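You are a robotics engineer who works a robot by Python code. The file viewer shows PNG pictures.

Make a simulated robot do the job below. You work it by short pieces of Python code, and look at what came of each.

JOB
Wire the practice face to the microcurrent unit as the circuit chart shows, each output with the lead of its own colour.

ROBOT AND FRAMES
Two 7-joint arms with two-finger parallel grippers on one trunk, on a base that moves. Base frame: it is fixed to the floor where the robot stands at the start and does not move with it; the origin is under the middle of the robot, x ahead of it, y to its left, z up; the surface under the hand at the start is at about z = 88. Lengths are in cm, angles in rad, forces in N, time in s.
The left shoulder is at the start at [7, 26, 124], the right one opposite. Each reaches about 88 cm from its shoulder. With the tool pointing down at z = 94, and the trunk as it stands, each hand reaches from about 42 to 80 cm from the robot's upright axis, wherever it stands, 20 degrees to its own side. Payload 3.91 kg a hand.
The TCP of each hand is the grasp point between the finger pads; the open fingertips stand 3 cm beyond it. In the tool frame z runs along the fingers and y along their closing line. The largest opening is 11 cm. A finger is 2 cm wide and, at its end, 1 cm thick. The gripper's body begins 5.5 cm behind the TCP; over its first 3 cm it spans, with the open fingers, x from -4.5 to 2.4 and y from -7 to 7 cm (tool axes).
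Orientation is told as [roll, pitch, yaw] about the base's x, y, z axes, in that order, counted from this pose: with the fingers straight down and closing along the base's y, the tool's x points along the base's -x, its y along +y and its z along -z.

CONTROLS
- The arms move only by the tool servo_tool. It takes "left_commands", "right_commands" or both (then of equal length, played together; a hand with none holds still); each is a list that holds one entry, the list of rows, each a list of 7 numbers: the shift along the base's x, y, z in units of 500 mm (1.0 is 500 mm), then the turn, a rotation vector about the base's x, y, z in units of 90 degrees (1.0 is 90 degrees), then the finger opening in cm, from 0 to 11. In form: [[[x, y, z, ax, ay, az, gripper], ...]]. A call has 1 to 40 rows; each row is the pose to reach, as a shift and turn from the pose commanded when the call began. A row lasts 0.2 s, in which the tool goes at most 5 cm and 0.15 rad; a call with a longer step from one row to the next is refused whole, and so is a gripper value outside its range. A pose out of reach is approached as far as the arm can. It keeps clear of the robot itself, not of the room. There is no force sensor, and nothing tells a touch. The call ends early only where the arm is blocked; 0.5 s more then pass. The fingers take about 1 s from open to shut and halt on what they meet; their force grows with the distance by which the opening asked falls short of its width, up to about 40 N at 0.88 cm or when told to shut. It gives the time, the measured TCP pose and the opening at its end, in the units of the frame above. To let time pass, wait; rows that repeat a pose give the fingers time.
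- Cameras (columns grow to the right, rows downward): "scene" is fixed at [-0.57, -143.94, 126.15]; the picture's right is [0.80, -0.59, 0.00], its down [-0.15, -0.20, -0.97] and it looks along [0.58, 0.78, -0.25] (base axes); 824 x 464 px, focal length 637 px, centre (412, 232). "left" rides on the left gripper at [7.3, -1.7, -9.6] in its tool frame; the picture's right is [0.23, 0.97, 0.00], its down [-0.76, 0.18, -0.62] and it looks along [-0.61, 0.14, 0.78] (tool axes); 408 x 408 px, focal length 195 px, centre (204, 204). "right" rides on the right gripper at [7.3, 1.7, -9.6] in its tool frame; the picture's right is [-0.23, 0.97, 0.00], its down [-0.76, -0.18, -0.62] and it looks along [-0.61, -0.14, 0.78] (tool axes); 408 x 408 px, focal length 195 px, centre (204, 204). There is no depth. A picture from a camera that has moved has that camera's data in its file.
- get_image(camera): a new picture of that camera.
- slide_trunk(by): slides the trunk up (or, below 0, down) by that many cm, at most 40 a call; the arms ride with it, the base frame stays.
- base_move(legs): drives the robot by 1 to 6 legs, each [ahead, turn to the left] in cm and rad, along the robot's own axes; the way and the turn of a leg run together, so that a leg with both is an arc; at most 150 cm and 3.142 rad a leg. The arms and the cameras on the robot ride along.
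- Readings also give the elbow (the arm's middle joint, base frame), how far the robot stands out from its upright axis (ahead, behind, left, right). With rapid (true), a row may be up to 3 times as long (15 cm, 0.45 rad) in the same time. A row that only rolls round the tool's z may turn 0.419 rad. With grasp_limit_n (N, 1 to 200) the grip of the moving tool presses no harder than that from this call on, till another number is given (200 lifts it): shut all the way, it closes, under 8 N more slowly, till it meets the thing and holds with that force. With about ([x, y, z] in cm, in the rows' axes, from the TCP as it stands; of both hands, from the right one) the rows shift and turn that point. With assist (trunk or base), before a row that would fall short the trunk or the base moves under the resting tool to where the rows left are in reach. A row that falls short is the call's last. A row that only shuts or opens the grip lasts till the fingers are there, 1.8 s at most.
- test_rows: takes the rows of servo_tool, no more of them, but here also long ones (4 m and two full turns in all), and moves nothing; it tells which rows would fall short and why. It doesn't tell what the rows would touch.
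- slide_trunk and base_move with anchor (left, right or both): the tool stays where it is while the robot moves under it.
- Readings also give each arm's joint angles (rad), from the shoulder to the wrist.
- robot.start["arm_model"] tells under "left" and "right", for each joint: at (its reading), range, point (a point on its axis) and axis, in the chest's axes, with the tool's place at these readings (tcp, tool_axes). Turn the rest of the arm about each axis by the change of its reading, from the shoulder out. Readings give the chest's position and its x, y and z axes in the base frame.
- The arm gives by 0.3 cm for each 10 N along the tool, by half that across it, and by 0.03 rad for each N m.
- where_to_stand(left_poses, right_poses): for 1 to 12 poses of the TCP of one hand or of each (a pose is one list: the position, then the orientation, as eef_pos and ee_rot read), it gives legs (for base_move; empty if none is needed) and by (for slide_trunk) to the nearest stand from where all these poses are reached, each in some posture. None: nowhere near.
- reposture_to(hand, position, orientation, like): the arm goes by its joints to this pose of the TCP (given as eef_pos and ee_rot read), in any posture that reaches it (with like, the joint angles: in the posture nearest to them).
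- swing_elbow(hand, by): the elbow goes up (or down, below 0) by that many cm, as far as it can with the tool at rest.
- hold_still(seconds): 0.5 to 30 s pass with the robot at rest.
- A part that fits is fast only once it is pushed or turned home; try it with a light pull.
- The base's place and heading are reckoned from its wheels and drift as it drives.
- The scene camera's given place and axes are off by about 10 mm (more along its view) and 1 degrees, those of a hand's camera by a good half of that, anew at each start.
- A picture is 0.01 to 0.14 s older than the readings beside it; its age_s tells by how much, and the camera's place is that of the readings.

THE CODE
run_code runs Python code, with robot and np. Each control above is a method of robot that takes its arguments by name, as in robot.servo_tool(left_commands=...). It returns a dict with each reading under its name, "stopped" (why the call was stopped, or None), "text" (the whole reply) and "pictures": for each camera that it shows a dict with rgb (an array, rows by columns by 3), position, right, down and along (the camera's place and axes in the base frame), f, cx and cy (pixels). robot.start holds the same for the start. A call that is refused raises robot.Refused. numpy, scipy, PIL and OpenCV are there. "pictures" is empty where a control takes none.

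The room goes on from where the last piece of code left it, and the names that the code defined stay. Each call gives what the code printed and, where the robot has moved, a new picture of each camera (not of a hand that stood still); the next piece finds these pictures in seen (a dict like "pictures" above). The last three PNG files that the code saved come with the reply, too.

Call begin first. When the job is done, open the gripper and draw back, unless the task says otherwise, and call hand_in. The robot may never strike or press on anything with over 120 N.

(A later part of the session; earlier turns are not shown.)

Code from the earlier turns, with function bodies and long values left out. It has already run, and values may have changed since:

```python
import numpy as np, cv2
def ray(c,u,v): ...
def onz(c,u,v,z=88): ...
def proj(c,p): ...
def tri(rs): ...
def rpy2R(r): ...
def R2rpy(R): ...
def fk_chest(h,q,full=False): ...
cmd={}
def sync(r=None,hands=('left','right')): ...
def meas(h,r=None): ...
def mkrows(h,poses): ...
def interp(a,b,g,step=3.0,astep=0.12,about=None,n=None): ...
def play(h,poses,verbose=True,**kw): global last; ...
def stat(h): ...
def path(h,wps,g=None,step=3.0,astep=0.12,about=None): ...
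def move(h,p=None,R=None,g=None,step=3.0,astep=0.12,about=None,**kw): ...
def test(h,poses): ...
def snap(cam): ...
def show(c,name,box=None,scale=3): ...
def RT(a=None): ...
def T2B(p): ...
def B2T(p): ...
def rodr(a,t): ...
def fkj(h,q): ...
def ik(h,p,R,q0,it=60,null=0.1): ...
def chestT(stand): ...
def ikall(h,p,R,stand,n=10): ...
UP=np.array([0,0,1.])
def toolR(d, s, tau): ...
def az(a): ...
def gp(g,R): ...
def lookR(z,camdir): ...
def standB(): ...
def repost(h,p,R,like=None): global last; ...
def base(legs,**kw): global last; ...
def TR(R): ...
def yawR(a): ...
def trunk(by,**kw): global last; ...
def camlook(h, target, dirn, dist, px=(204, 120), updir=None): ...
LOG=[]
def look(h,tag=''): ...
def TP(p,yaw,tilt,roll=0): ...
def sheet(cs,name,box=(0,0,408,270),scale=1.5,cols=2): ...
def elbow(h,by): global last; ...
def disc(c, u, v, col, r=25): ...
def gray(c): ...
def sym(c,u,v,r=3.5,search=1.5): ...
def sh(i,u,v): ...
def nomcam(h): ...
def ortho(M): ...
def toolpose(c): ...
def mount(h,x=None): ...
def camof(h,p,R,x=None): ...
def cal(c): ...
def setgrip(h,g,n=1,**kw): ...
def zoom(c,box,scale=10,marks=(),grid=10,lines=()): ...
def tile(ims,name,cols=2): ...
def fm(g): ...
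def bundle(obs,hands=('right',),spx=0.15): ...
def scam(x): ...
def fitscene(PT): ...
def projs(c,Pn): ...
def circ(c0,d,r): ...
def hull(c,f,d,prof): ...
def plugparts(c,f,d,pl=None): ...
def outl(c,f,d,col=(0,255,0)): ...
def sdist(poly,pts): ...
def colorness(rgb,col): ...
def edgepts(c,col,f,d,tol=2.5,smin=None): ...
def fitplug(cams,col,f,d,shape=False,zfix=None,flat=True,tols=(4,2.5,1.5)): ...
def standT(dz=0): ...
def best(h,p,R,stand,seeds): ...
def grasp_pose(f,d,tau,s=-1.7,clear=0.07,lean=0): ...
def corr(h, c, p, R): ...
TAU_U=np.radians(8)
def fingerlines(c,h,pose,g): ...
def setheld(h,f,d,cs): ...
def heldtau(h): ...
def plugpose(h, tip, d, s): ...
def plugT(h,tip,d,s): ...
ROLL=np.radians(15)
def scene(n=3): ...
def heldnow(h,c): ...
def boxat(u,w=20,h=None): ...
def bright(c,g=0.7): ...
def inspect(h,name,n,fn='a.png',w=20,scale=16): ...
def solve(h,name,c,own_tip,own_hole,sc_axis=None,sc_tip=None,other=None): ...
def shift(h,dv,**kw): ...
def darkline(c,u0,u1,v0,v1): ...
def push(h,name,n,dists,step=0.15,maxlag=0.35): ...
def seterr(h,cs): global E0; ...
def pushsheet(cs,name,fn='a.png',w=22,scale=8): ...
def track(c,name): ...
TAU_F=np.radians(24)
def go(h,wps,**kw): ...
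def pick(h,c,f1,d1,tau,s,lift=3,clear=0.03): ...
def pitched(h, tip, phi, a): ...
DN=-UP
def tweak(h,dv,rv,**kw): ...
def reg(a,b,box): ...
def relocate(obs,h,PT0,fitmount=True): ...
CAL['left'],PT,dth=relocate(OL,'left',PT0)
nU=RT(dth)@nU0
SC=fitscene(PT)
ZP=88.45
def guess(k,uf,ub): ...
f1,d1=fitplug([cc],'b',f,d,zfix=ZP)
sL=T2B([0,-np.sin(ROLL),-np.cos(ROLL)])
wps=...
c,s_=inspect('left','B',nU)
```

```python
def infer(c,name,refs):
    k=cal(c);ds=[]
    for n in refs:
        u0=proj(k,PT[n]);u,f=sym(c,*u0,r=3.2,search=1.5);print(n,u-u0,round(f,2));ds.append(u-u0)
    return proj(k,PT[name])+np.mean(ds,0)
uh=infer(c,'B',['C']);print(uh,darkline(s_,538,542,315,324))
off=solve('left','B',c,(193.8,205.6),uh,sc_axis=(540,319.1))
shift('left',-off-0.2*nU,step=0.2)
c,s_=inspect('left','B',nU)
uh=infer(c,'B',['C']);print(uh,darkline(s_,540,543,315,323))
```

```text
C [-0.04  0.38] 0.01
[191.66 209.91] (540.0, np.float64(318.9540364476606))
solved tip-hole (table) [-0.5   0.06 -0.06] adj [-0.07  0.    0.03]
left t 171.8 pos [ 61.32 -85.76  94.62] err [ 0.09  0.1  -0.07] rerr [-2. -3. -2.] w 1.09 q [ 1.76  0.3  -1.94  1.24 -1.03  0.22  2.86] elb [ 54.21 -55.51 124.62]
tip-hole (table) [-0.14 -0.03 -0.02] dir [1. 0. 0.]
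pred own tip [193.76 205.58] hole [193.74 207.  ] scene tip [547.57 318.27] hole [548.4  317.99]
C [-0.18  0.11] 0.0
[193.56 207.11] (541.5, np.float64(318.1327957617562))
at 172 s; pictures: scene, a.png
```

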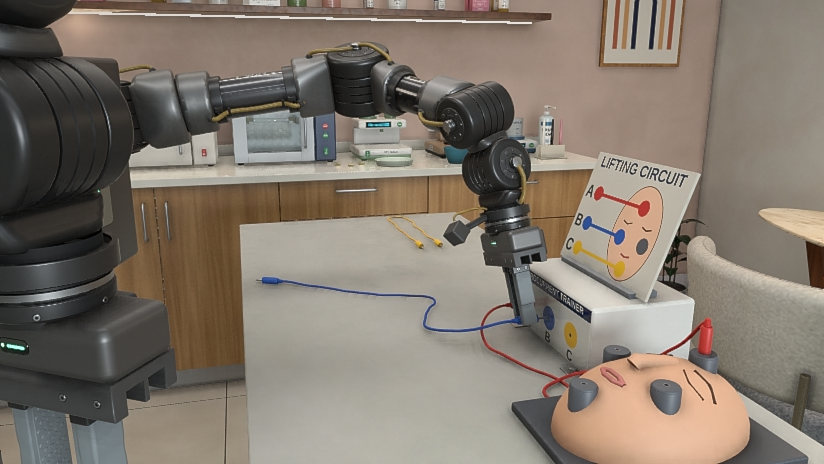

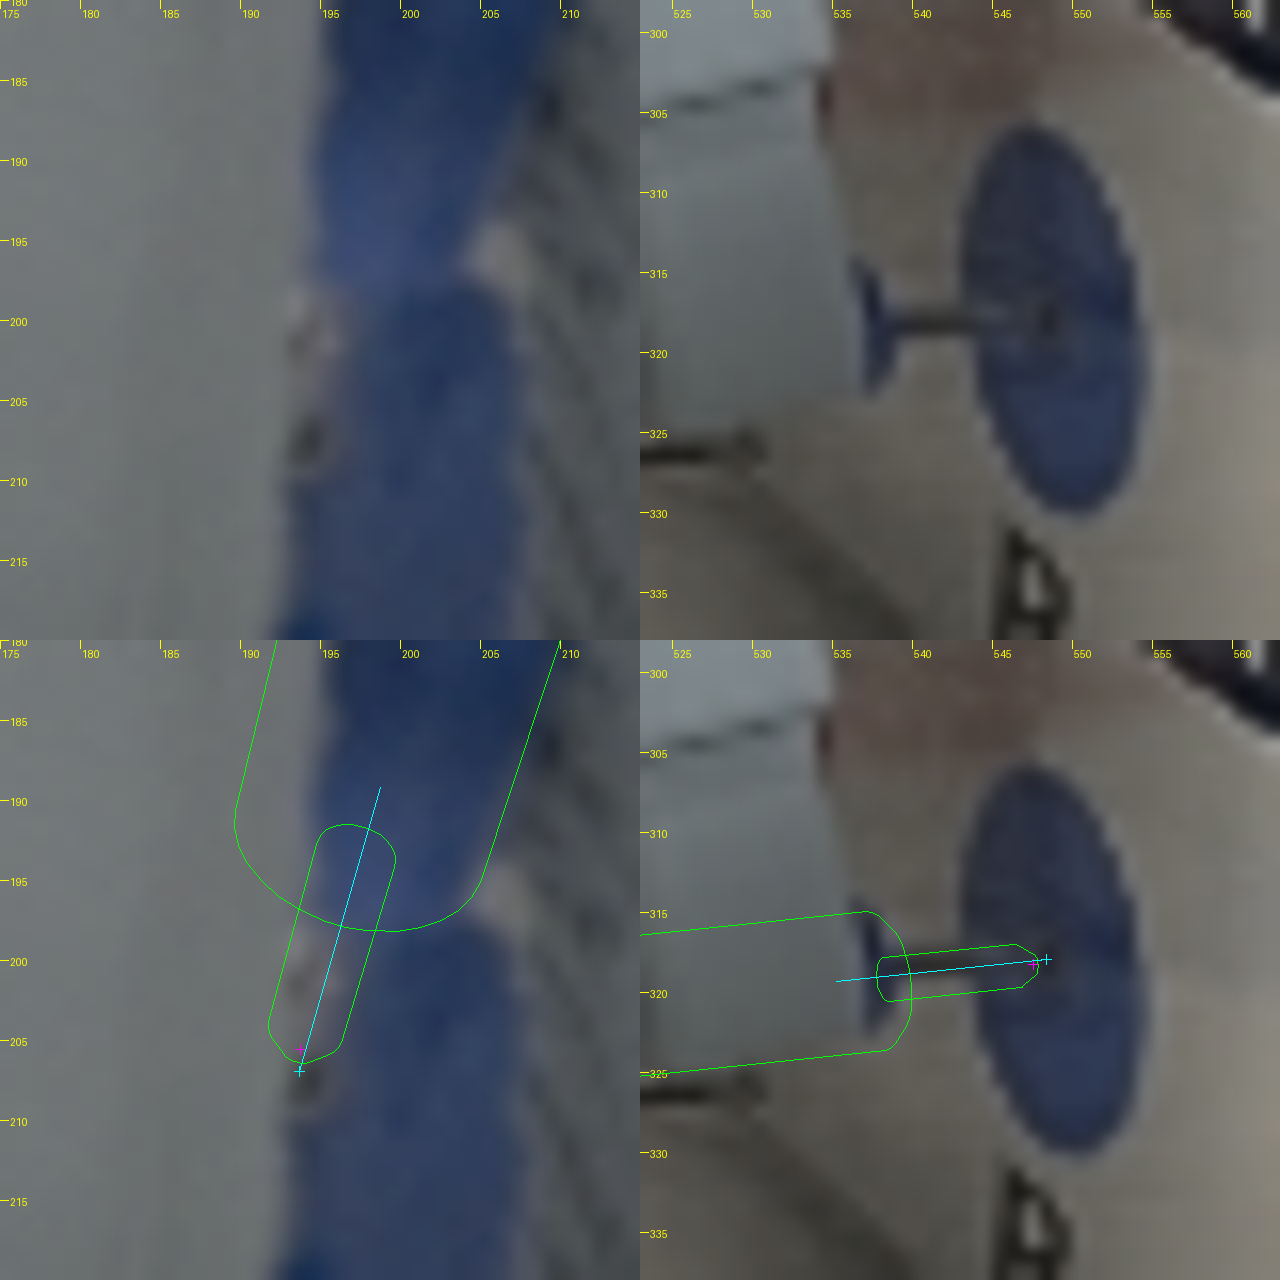

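```python
off=solve('left','B',c,(193.8,205.6),uh,sc_axis=(541.5,318.2))
lat=off-nU*(off@nU)
shift('left',-lat,verbose=False)
seterr('left',LOG[-2:])
cs=push('left','B',nU,[0.35,0.3,0.3,0.25,0.2,0.2,0.15,0.15],maxlag=0.5)
for c_,_ in cs: print(track(c_,'C'))
pushsheet(cs,'B')
```

```text
solved tip-hole (table) [-0.25 -0.    0.08] adj [-0.11  0.03  0.09]
cmd +0.35 depth 0.07 lag 0.13 lat [-0.    0.05 -0.  ] rot [ 0.  2. -1.] w 1.09
cmd +0.30 depth 0.37 lag 0.13 lat [-0.    0.02  0.03] rot [-0.  2. -3.] w 1.09
cmd +0.30 depth 0.63 lag 0.17 lat [ 0.   -0.01  0.08] rot [-0.  3. -3.] w 1.09
cmd +0.25 depth 0.88 lag 0.17 lat [ 0.   -0.06  0.03] rot [ 0.  3. -2.] w 1.09
cmd +0.20 depth 0.98 lag 0.27 lat [-0.    0.03  0.04] rot [ 1.  5. -3.] w 1.09
cmd +0.20 depth 1.00 lag 0.44 lat [ 0.   -0.02 -0.  ] rot [-1. 10. -6.] w 1.09
cmd +0.15 depth 1.03 lag 0.55 lat [-0.    0.01  0.02] rot [ 2. 12. -6.] w 1.09
halt
[123.6  177.72]
[123.23 175.57]
[123.09 173.76]
[122.79 171.01]
[122.69 170.28]
[122.66 169.42]
[122.53 169.  ]
at 177 s; pictures: scene, left, a.png
```

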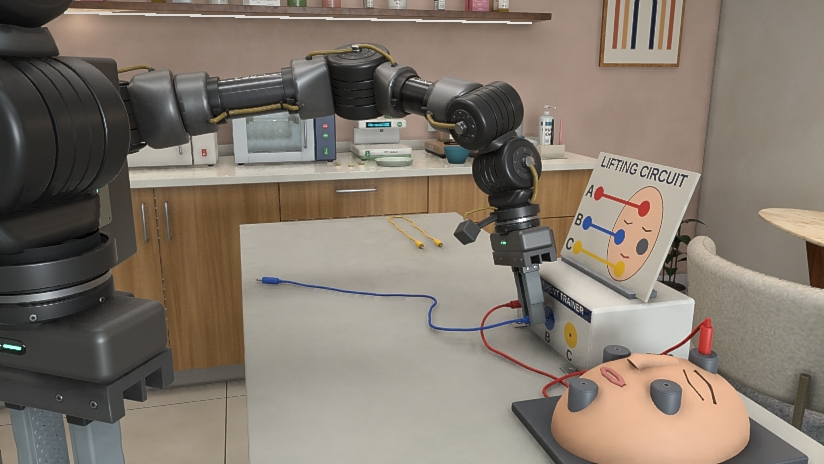

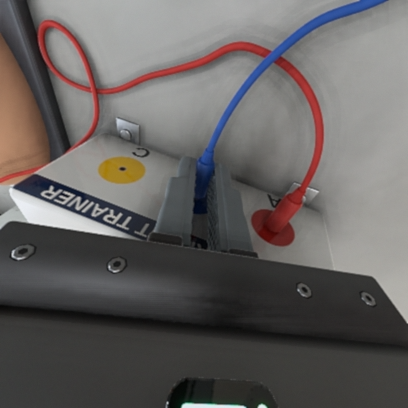

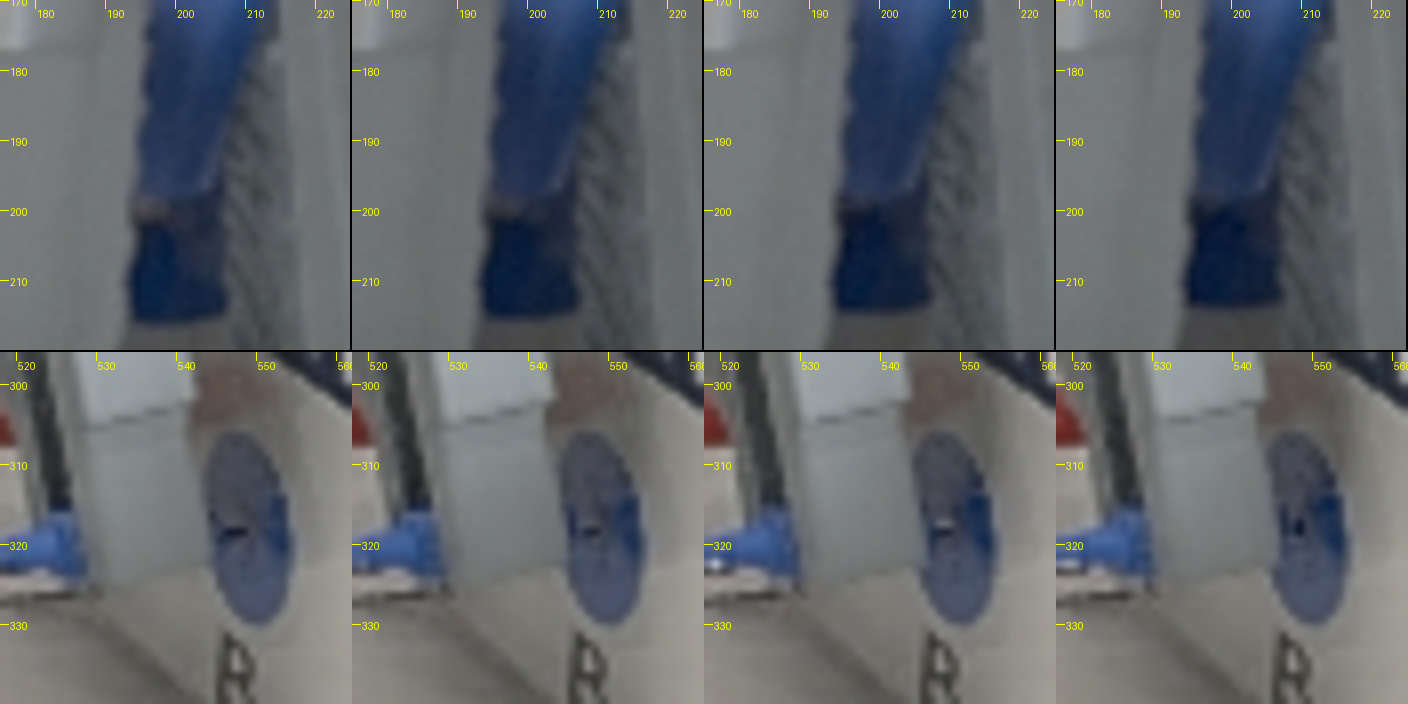

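```python
tweak('left',T2B([0,0,0.0]),T2B([0,-0.010,0.005]))
cs=push('left','B',nU,[0.0,0.12,0.12,0.12,0.12],maxlag=0.66)
for c_,_ in cs: print(track(c_,'C'))
pushsheet(cs,'B')
```

```text
cmd +0.00 depth 1.09 lag 0.48 lat [ 0.   -0.04  0.02] rot [-2. 16. -2.] w 1.09
cmd +0.12 depth 1.27 lag 0.43 lat [-0.    0.01  0.12] rot [ 2. 13. -1.] w 1.09
cmd +0.12 depth 1.34 lag 0.47 lat [-0.    0.08 -0.01] rot [ 7. 14. -3.] w 1.09
cmd +0.12 depth 1.43 lag 0.50 lat [-0.    0.02 -0.  ] rot [ 6. 14. -3.] w 1.09
cmd +0.12 depth 1.54 lag 0.51 lat [ 0.   -0.03 -0.03] rot [ 7. 15. -3.] w 1.09
[122.7  168.04]
[122.51 166.02]
[122.06 165.86]
[122.02 164.96]
[121.93 164.5 ]
at 180 s; pictures: scene, left, a.png
```

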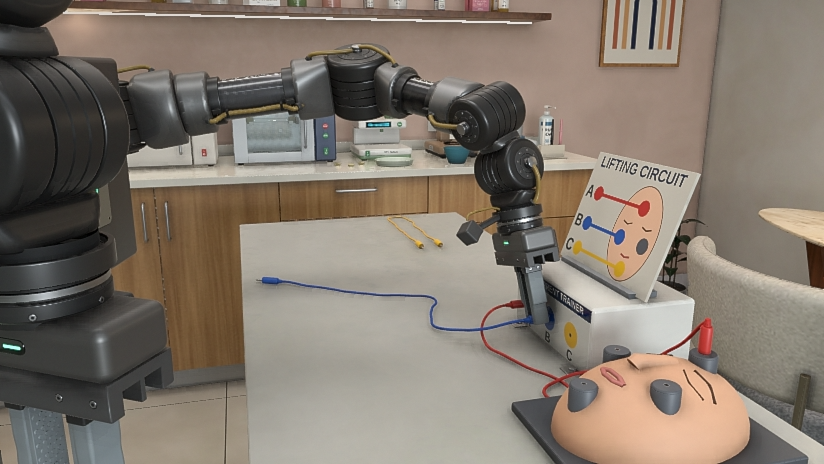

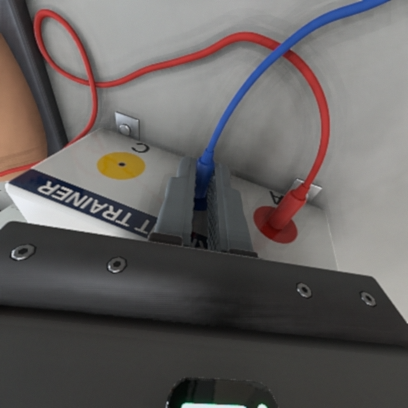

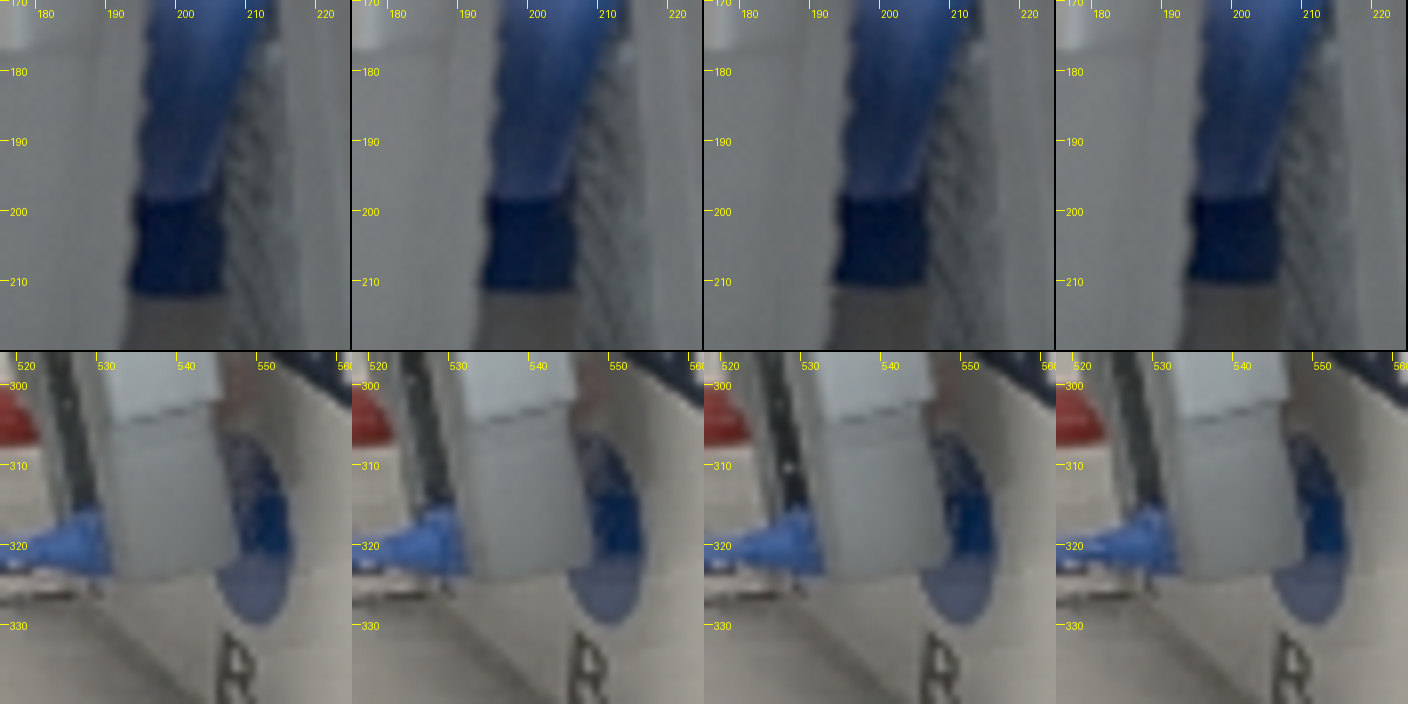

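```python
bx=(524,312,548,326)
for k in cs[1:]: print(reg(cs[1][1],k[1],bx))
cs2=push('left','B',nU,[0.1,0.08],maxlag=0.72)
for k in cs2: print(reg(cs[1][1],k[1],bx),track(k[0],'C'))
```

```text
[0. 0.]
[ 0.35 -0.1 ]
[ 0.82 -0.18]
[ 1.27 -0.43]
cmd +0.10 depth 1.56 lag 0.59 lat [ 0.   -0.05  0.04] rot [ 6. 16. -4.] w 1.09
cmd +0.08 depth 1.55 lag 0.67 lat [-0.    0.05  0.09] rot [ 7. 19. -5.] w 1.09
[ 1.26 -0.44] [121.93 164.53]
[ 1.26 -0.44] [121.93 164.54]
at 181 s; pictures: scene
```

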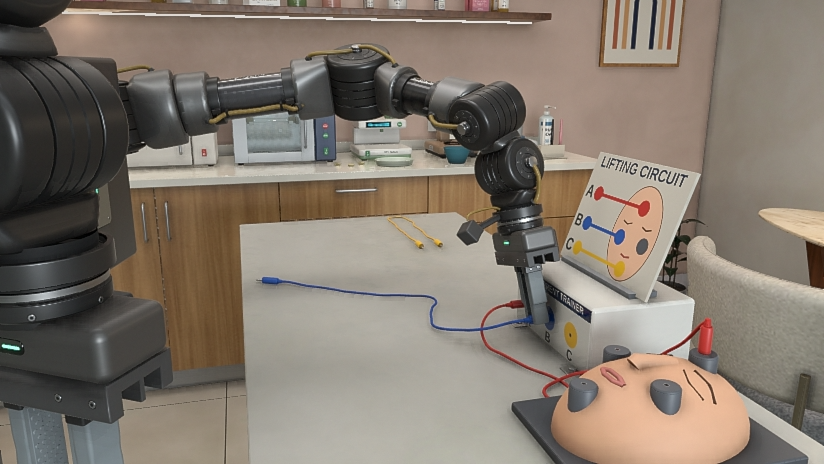

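```python
shift('left',-nU*0.35,step=0.2,verbose=False)
tweak('left',-nU*0.28,T2B([0,0.010,-0.005]))
cs3=push('left','B',nU,[-0.03,-0.13,0.3,-0.16],maxlag=0.8)
for k in cs3: print(reg(cs[1][1],k[1],bx),track(k[0],'C'))
setgrip('left',1.6,verbose=False);setgrip('left',2.8)
p,R=cmd['left']
go('left',[(p-R[:,2]*2.5-nU*0.3,R),(p-R[:,2]*6-nU*2+UP,R)],step=1.0)
def seated(h,name,n,fn='a.png'):
    c=look(h,'after');s_=scene();cc=cal(c)
    b1=boxat(proj(cc,PT[name]-n*1.5),30);b2=boxat(proj(s_,PT[name]-n*1.5),30)
    tile([zoom(bright(cc),b1,10,lines=outl(cc,PT[name],n)),zoom(s_,b2,10,lines=outl(s_,PT[name],n)),zoom(bright(cc),b1,10),zoom(s_,b2,10)],fn)
seated('left','B',nU)
```

```text
cmd +-0.03 depth 1.48 lag 0.12 lat [ 0.   -0.01  0.05] rot [ 6.  5. -0.] w 1.09
cmd +-0.13 depth 1.49 lag -0.02 lat [ 0.   -0.01  0.05] rot [6. 3. 2.] w 1.09
cmd +0.30 depth 1.49 lag 0.28 lat [ 0.   -0.01  0.06] rot [6. 5. 1.] w 1.09
cmd +-0.16 depth 1.65 lag -0.04 lat [ 0.   -0.07  0.03] rot [6. 4. 3.] w 1.09
[ 1.26 -0.4 ] [121.98 164.49]
[ 1.25 -0.32] [121.93 164.39]
[ 1.27 -0.42] [122.01 164.53]
[ 1.24 -0.35] [121.91 164.43]
left t 185.5 pos [ 62.89 -86.55  94.47] err [ 0.02 -0.06 -0.15] rerr [ 6. -1.  1.] w 2.77 q [ 1.74  0.27 -1.95  1.12 -1.04  0.27  2.8 ] elb [ 53.63 -56.67 124.2 ]
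left t 187.5 pos [ 60.8  -83.82 101.48] err [0.   0.22 0.12] rerr [ 5. -2. -1.] w 2.77 q [ 1.86  0.36 -1.87  1.31 -1.16  0.26  2.88] elb [ 54.15 -53.06 128.18]
at 188 s; pictures: scene, left, a.png
```

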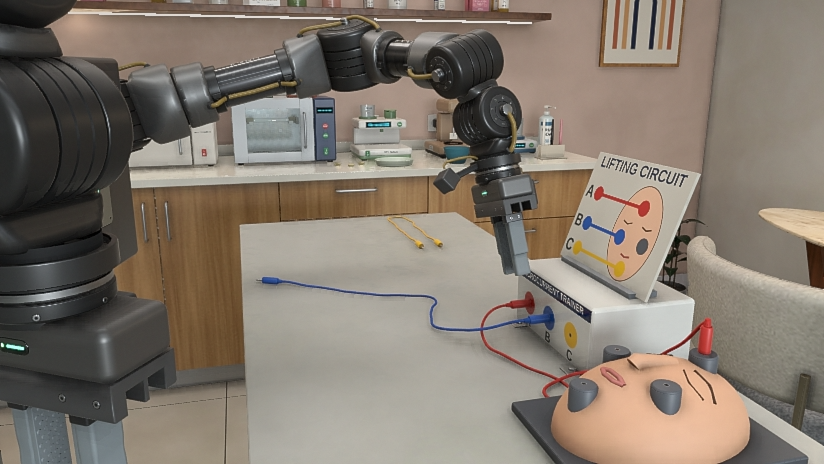

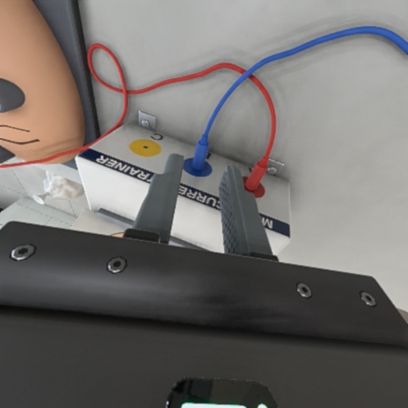

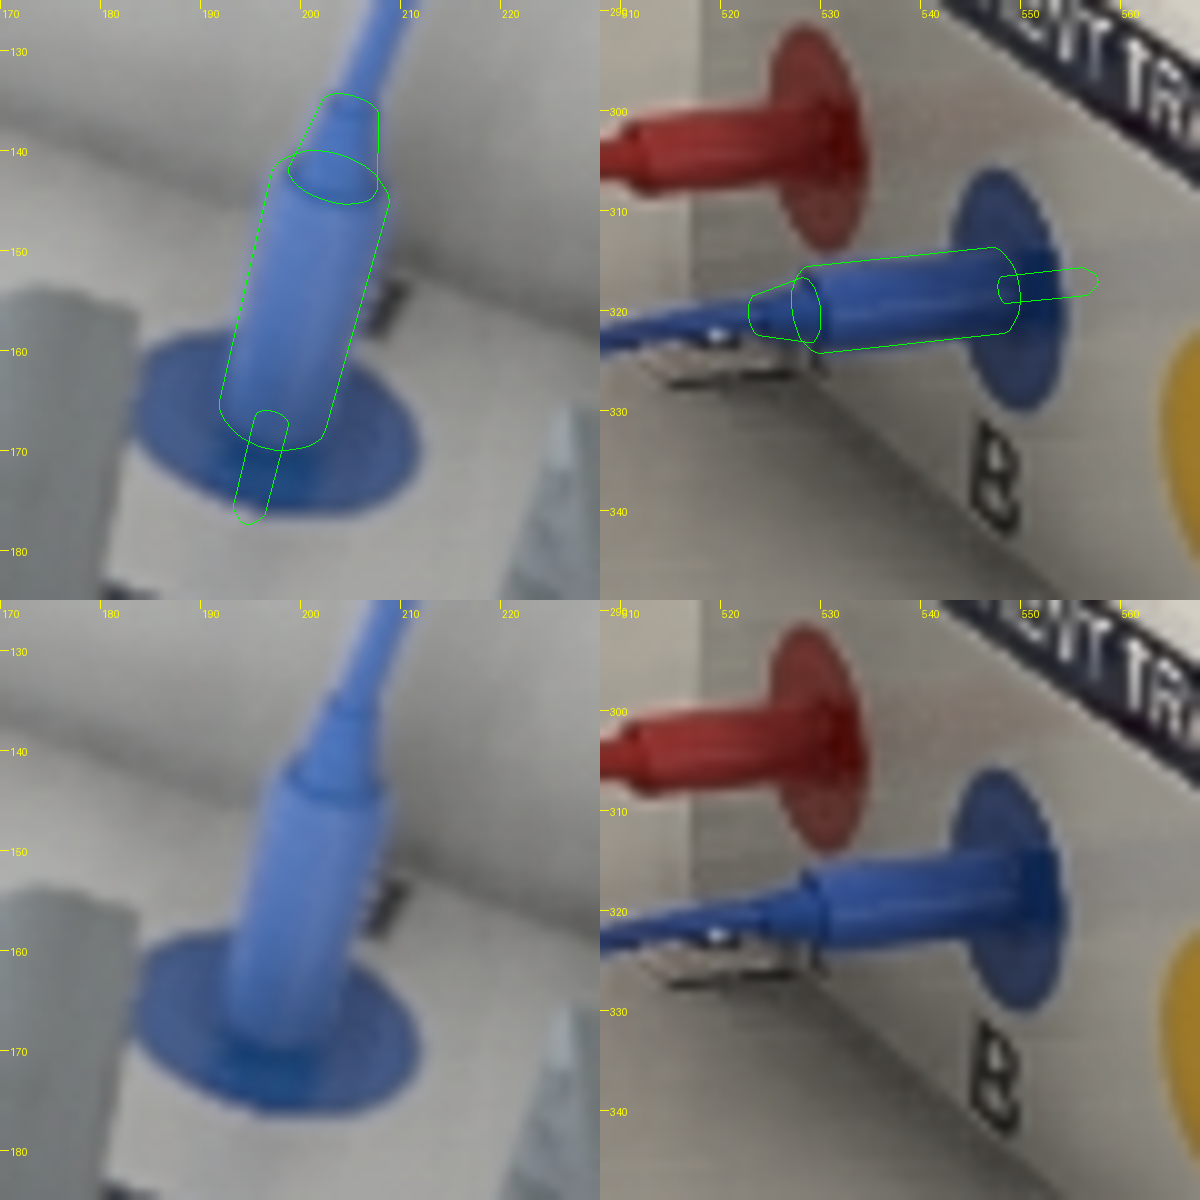

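```python
go('left',[TP([78,-48,104],-0.8,0.1),TP([68,-34,103],-2.0,0.2)],g=3.0,astep=0.13)
go('left',[TP([60,-23,98],-3.45,0.42)],astep=0.13)
c=look('left','blue2');cc=cal(c);s_=scene()
tile([zoom(cc,(150,90,260,200),6),zoom(s_,(245,250,300,305),12)],'a.png')
```

```text
left t 191.3 pos [ 51.11 -56.18 103.05] err [0.06 0.16 0.05] rerr [-7. -3. -2.] w 2.98 q [ 2.19  0.98 -2.04  2.21 -1.24  0.4   1.07] elb [ 53.32 -28.3  131.26]
left t 194.2 pos [ 47.49 -42.9   98.07] err [-0.09  0.29  0.07] rerr [3. 3. 3.] w 2.98 q [ 2.21  1.01 -2.33  2.27 -1.42  0.5  -0.52] elb [ 53.21 -26.87 130.44]
at 194 s; pictures: scene, left, a.png
```

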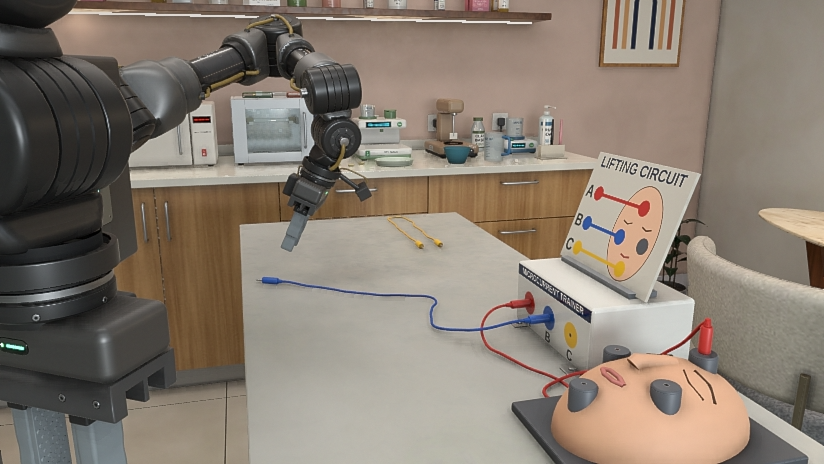

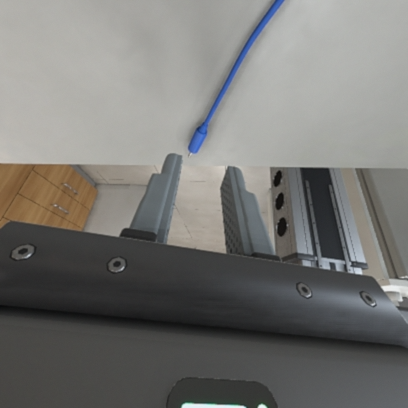

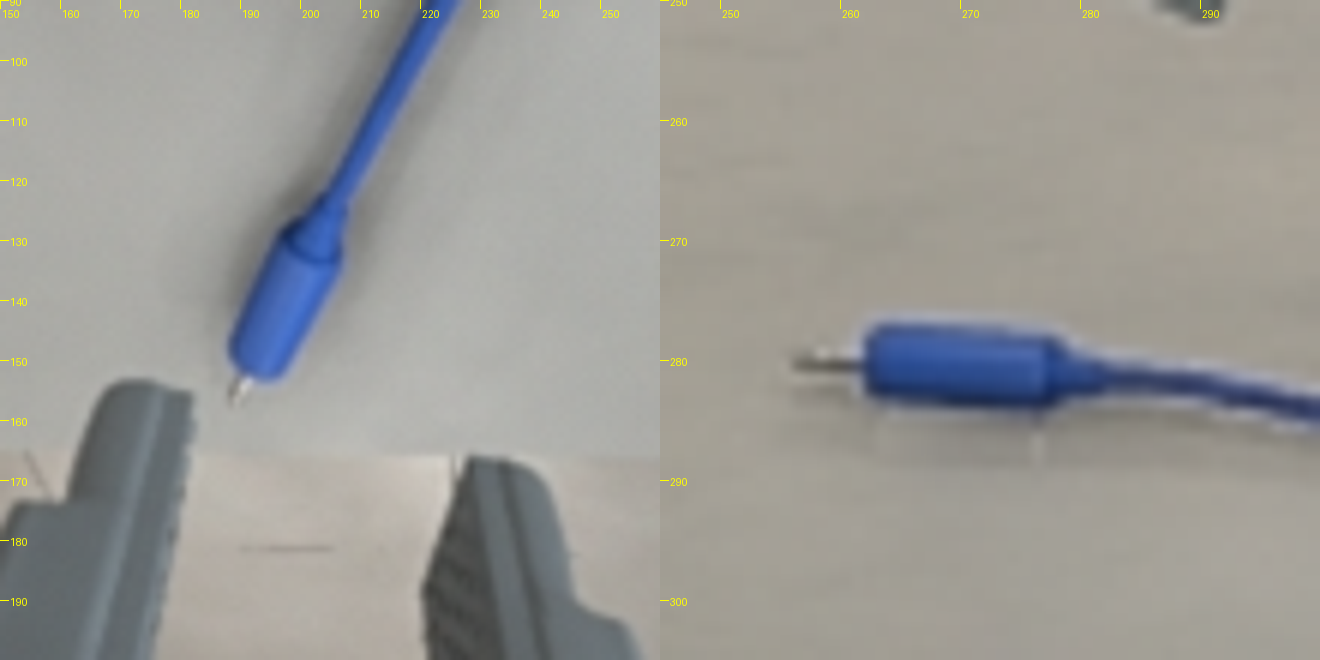

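```python
f,d=fitplug([cc],'b',*guess(cc,(193,149),(202,130)),zfix=ZP)
fitplug([cc,s_],'b',f,d,flat=False)
p,R=grasp_pose(f,d,TAU_F,s=-1.9)
go('left',[corr('left',c,p+[0,0,2.0],R)],step=1.5)
c=look('left','hover');cc=cal(c);s_=scene()
f1,d1=fitplug([cc],'b',f,d,zfix=ZP)
fitplug([cc,s_],'b',f,d,flat=False)
tile([zoom(cc,(160,120,250,210),7,lines=outl(cc,f1,d1)+fingerlines(cc,'left',toolpose(c),2.99)),zoom(s_,boxat(proj(s_,f1)-[-6,8],22),14,lines=outl(s_,f1,d1)+fingerlines(s_,'left',toolpose(c),2.99))],'a.png')
```

```text
plug [ 53.64 -20.18  88.45] az 2.672 el -0.0 rms 0.25 
plug [ 53.69 -20.21  88.46] az 2.678 el -0.027 rms 0.3 
left t 195.6 pos [ 44.52 -40.26  93.1 ] err [-0.03  0.19  0.09] rerr [ 4.  3. -4.] w 2.98 q [ 2.1   1.03 -2.38  2.41 -1.36  0.3  -0.55] elb [ 53.99 -26.96 127.75]
plug [ 53.67 -20.12  88.45] az 2.674 el -0.0 rms 0.33 
plug [ 53.65 -20.12  88.38] az 2.677 el -0.046 rms 0.35
at 196 s; pictures: scene, left, a.png
```

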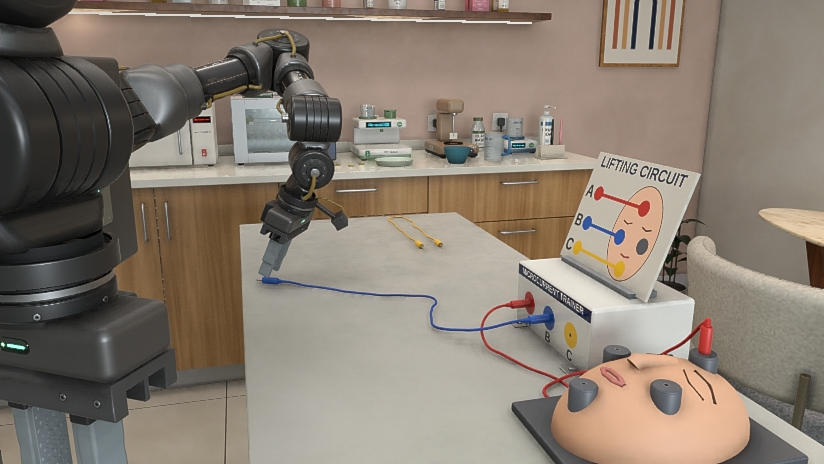

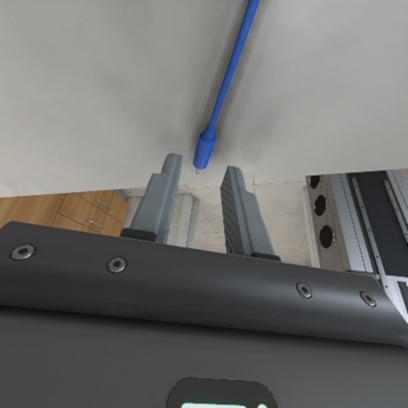

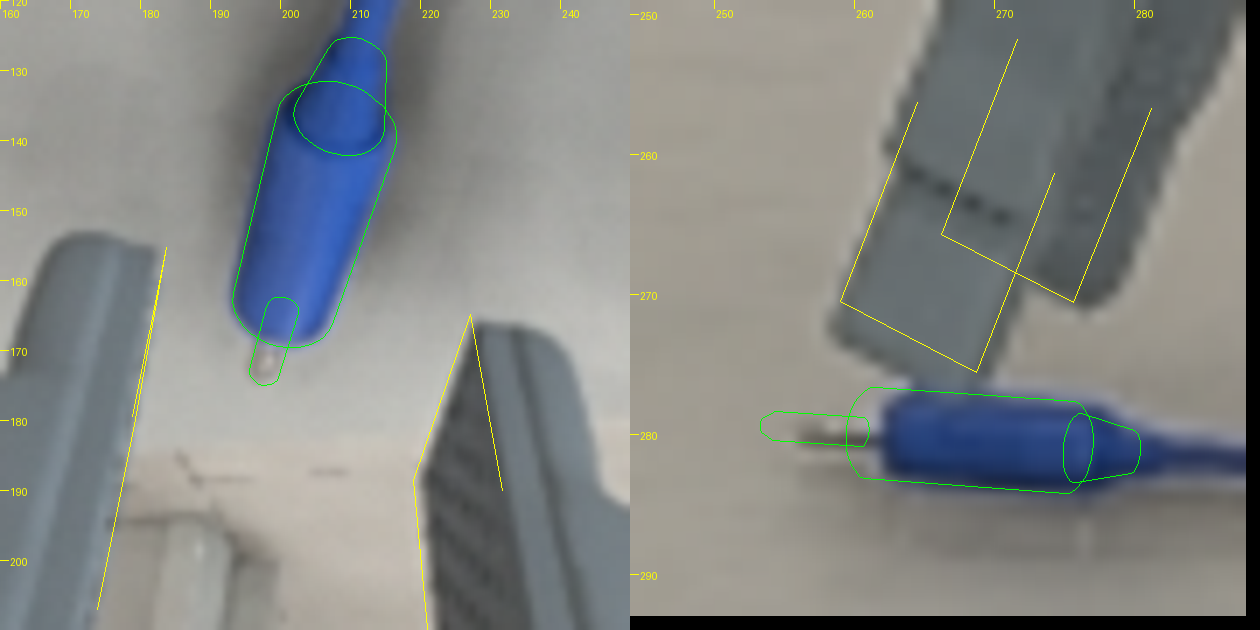

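```python
ZP=88.55
f1,d1=fitplug([cc],'b',f,d,zfix=ZP)
cd,sd_=pick('left',c,f1,d1,TAU_F,-1.95,clear=0.0)
```

```text
plug [ 53.78 -20.16  88.55] az 2.675 el -0.0 rms 0.41 
left t 197.0 pos [ 44.73 -40.36  91.17] err [-0.03  0.17  0.16] rerr [ 7.  2. -4.] w 2.97 q [ 2.03  1.02 -2.38  2.37 -1.34  0.24 -0.56] elb [ 54.39 -27.77 126.08]
left t 199.3 pos [ 44.67 -40.45  91.21] err [-0.09  0.08  0.2 ] rerr [ 0.  1. -2.] w 1.08 q [ 2.03  1.03 -2.38  2.38 -1.33  0.24 -0.56] elb [ 54.37 -27.42 126.37]
left t 200.8 pos [ 44.69 -40.36  94.  ] err [-0.07  0.17 -0.01] rerr [-1.  0. -2.] w 1.08 q [ 2.15  1.04 -2.38  2.42 -1.38  0.33 -0.55] elb [ 53.79 -26.44 128.48]
held [-1.58 -0.02  3.54] [-0.91  0.    0.41]
at 201 s; pictures: scene, left, a.png
```

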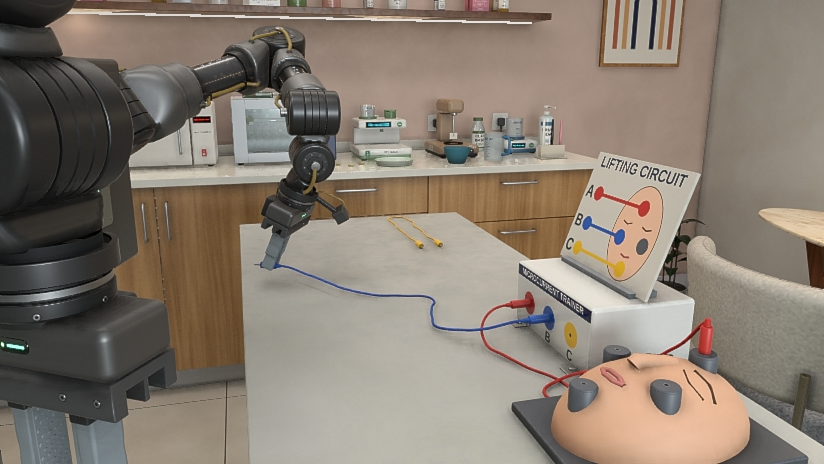

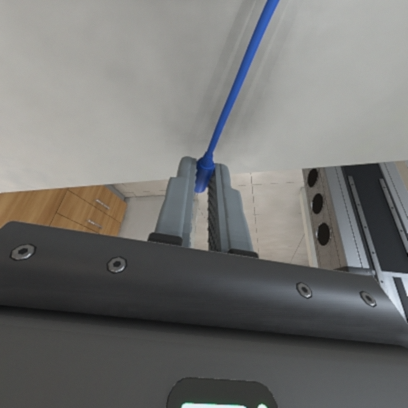

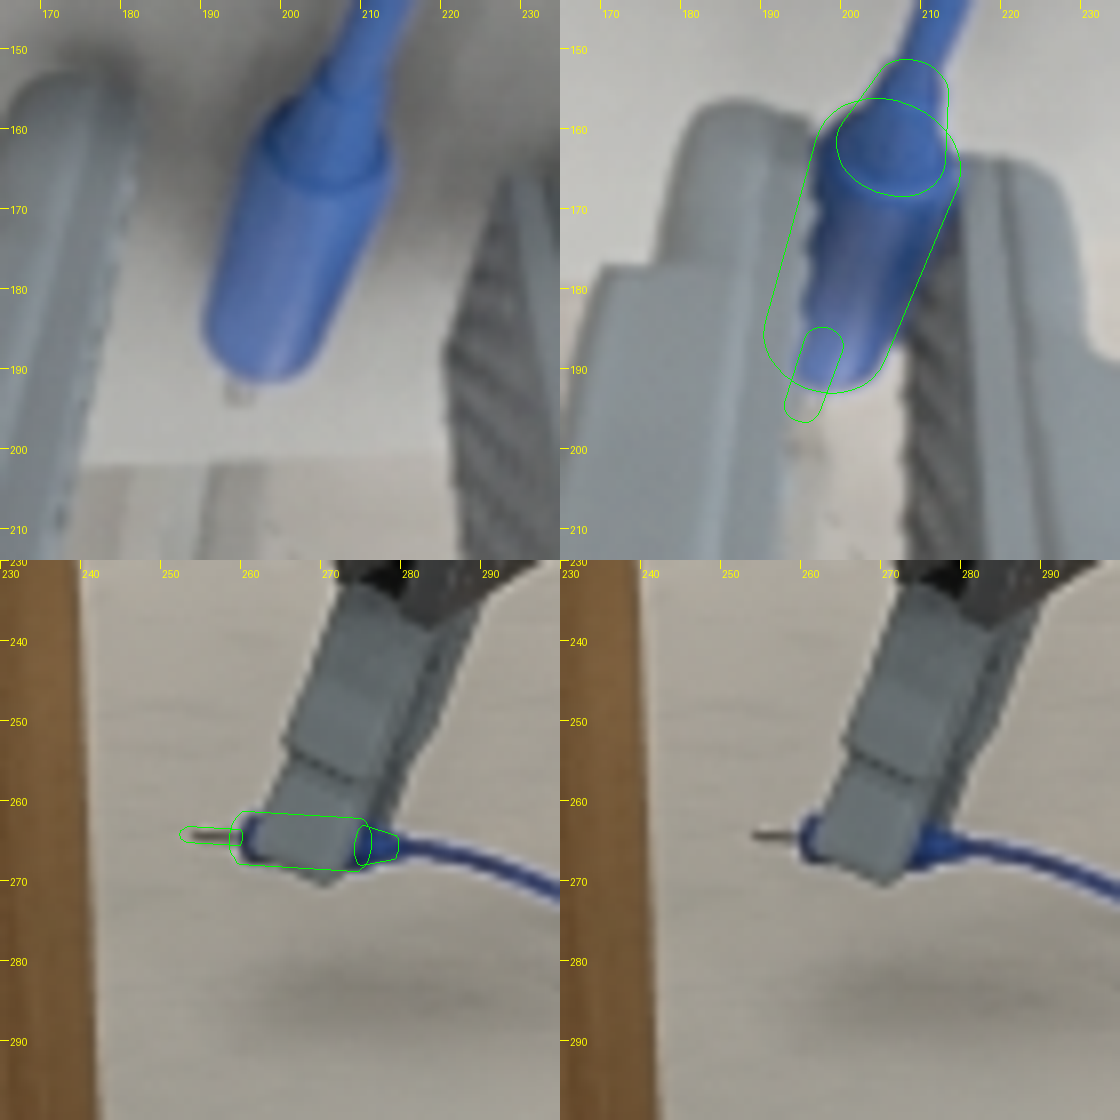

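```python
ck=B2T(PT['cL']);HA=-0.3
go('left',[pitched('left',[58,-30,95],0.1,-0.5),pitched('left',[62,-52,98],0.5,-0.5),pitched('left',[68,-72,102],1.1,-0.45),pitched('left',[77,-78,104],np.pi/2,-0.35)],step=2.0,astep=0.1)
```

```text
left t 208.1 pos [ 41.58 -98.66 108.35] err [0.05 0.24 0.07] rerr [-4.  0.  0.] w 1.08 q [ 2.15 -0.35 -2.12  1.72 -1.25 -0.62  0.51] elb [ 34.68 -70.73 136.33]
at 208 s; pictures: scene, left
```

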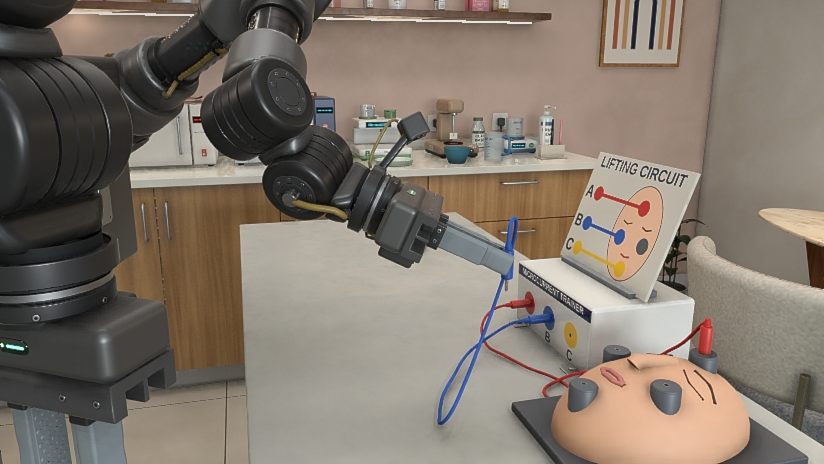

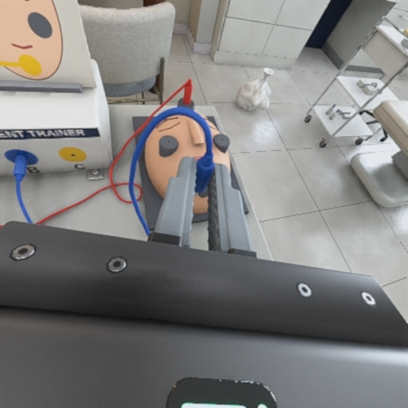

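```python
go('left',[pitched('left',[85,-75,102],np.pi/2,-0.35),pitched('left',ck+[0,0,3],np.pi/2,-0.35)],step=1.5,astep=0.1)
```

```text
left t 210.8 pos [  53.59 -103.7   103.42] err [ 0.02  0.12 -0.11] rerr [-3.  1.  0.] w 1.08 q [ 1.86 -0.15 -2.13  1.34 -0.87 -0.74 -0.16] elb [ 43.57 -68.68 127.84]
at 211 s; pictures: scene, left
```

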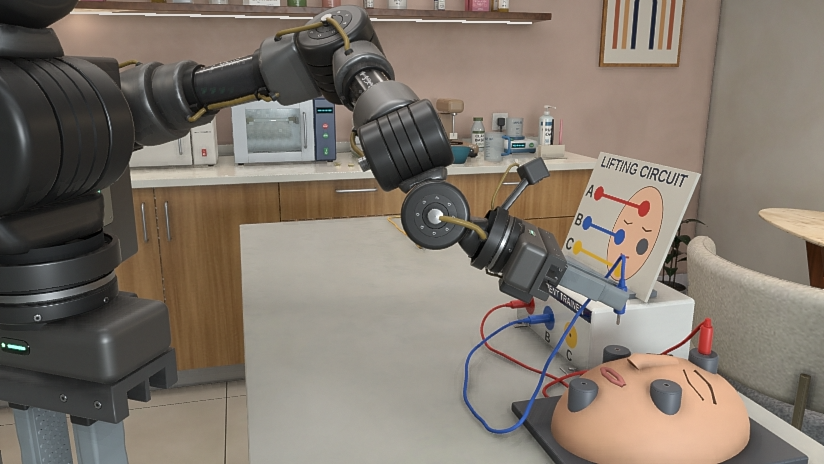

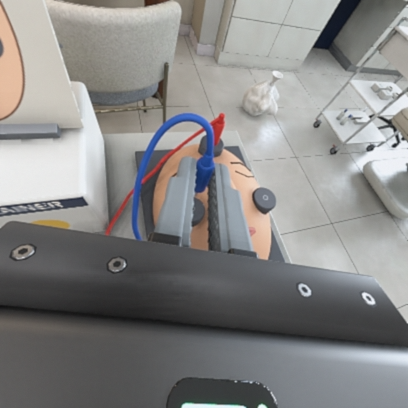

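```python
go('left',[pitched('left',ck+[0,0,0.6],np.pi/2,-0.35)],step=0.6)
c,s_=inspect('left','cL',DN)
uh=infer(c,'cL',['cR']);print(uh)
```

```text
left t 212.2 pos [  53.76 -103.77  101.07] err [ 0.19  0.05 -0.06] rerr [-3. -0. -1.] w 1.08 q [ 1.78 -0.13 -2.09  1.32 -0.86 -0.8  -0.23] elb [ 44.76 -68.24 125.2 ]
tip-hole (table) [0.11 0.06 0.55] dir [ 0. -0. -1.]
pred own tip [194.99 195.62] hole [194.85 199.71] scene tip [618.44 344.72] hole [617.45 349.75]
cR [-1.34 -2.65] 0.89
[193.51 197.06]
at 212 s; pictures: scene, left, a.png
```

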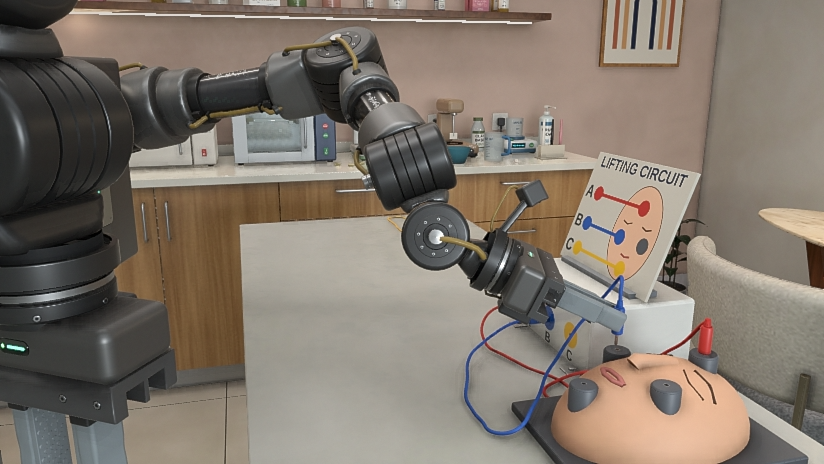

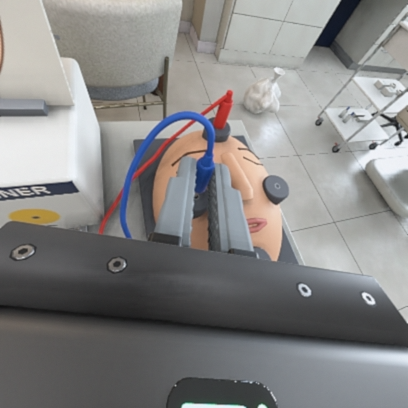

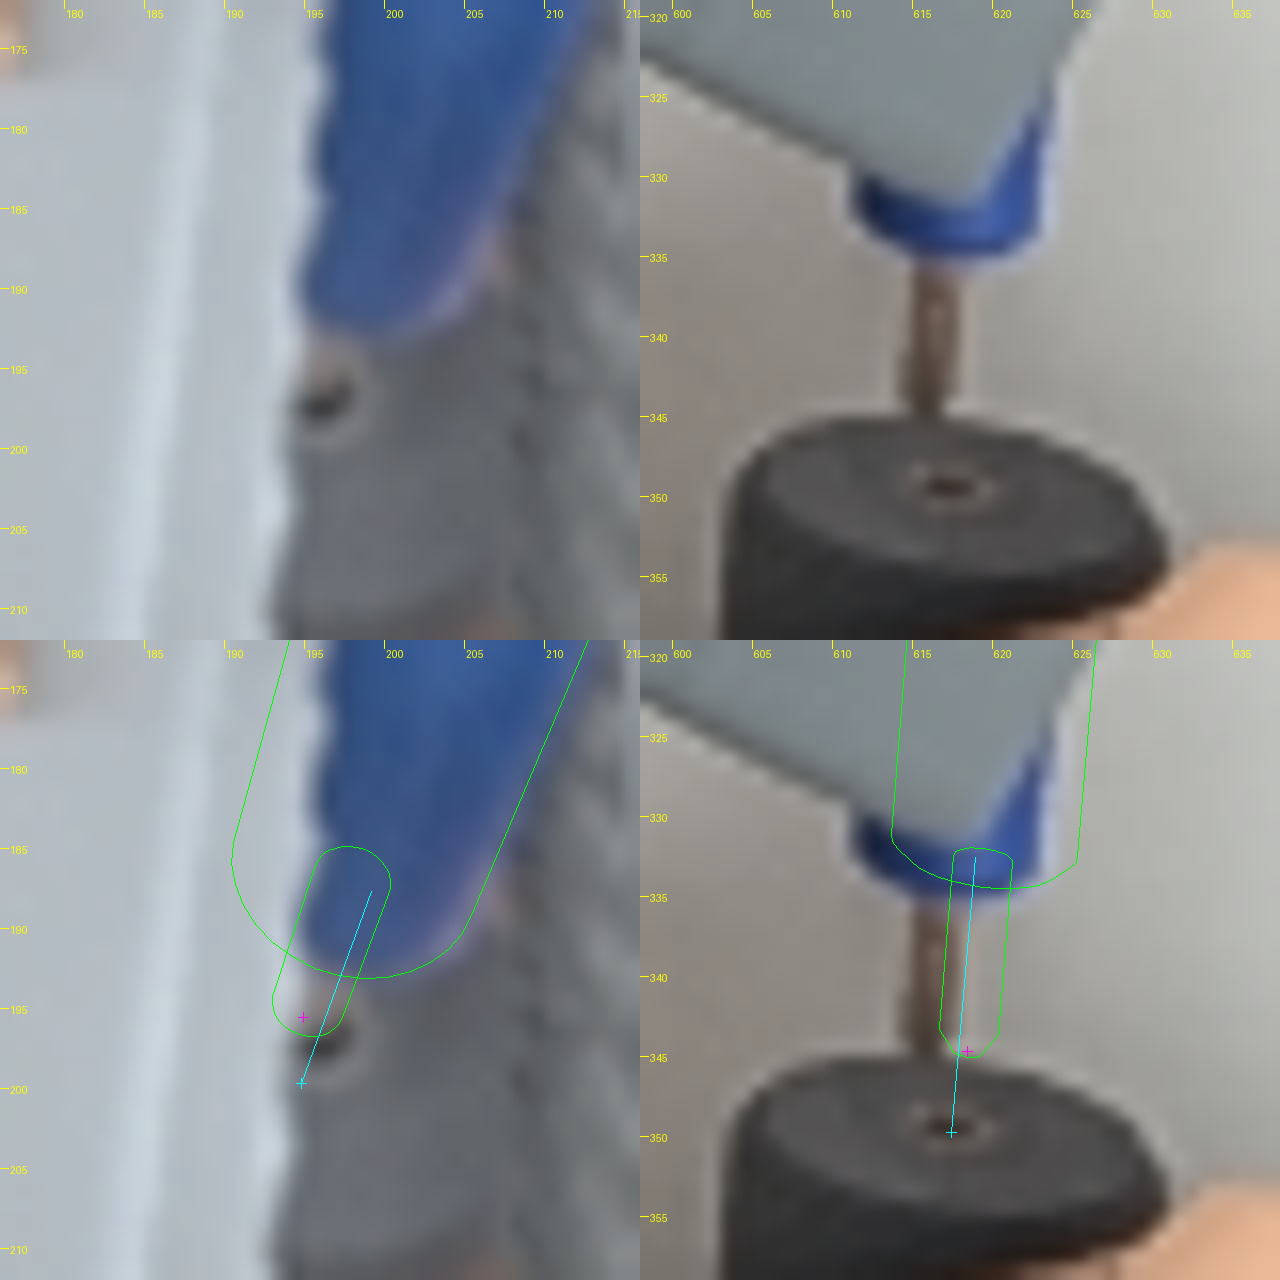

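```python
off=solve('left','cL',c,(195.0,195.2),(196.1,196.4),sc_axis=(616.3,340),sc_tip=(615.9,345.4))
shift('left',-off+0.25*UP,step=0.2)
c,s_=inspect('left','cL',DN)
```

```text
solved tip-hole (table) [-0.09  0.19  0.43] adj [-0.2   0.13 -0.12]
left t 213.1 pos [  53.61 -103.87  100.88] err [ 0.02  0.16 -0.07] rerr [-3. -0.  1.] w 1.08 q [ 1.78 -0.14 -2.1   1.31 -0.85 -0.8  -0.23] elb [ 43.98 -68.65 124.99]
tip-hole (table) [-0.01 -0.12  0.36] dir [ 0.   -0.01 -1.  ]
pred own tip [194.99 195.62] hole [192.85 197.72] scene tip [618.28 347.17] hole [617.45 349.75]
at 213 s; pictures: scene, a.png
```

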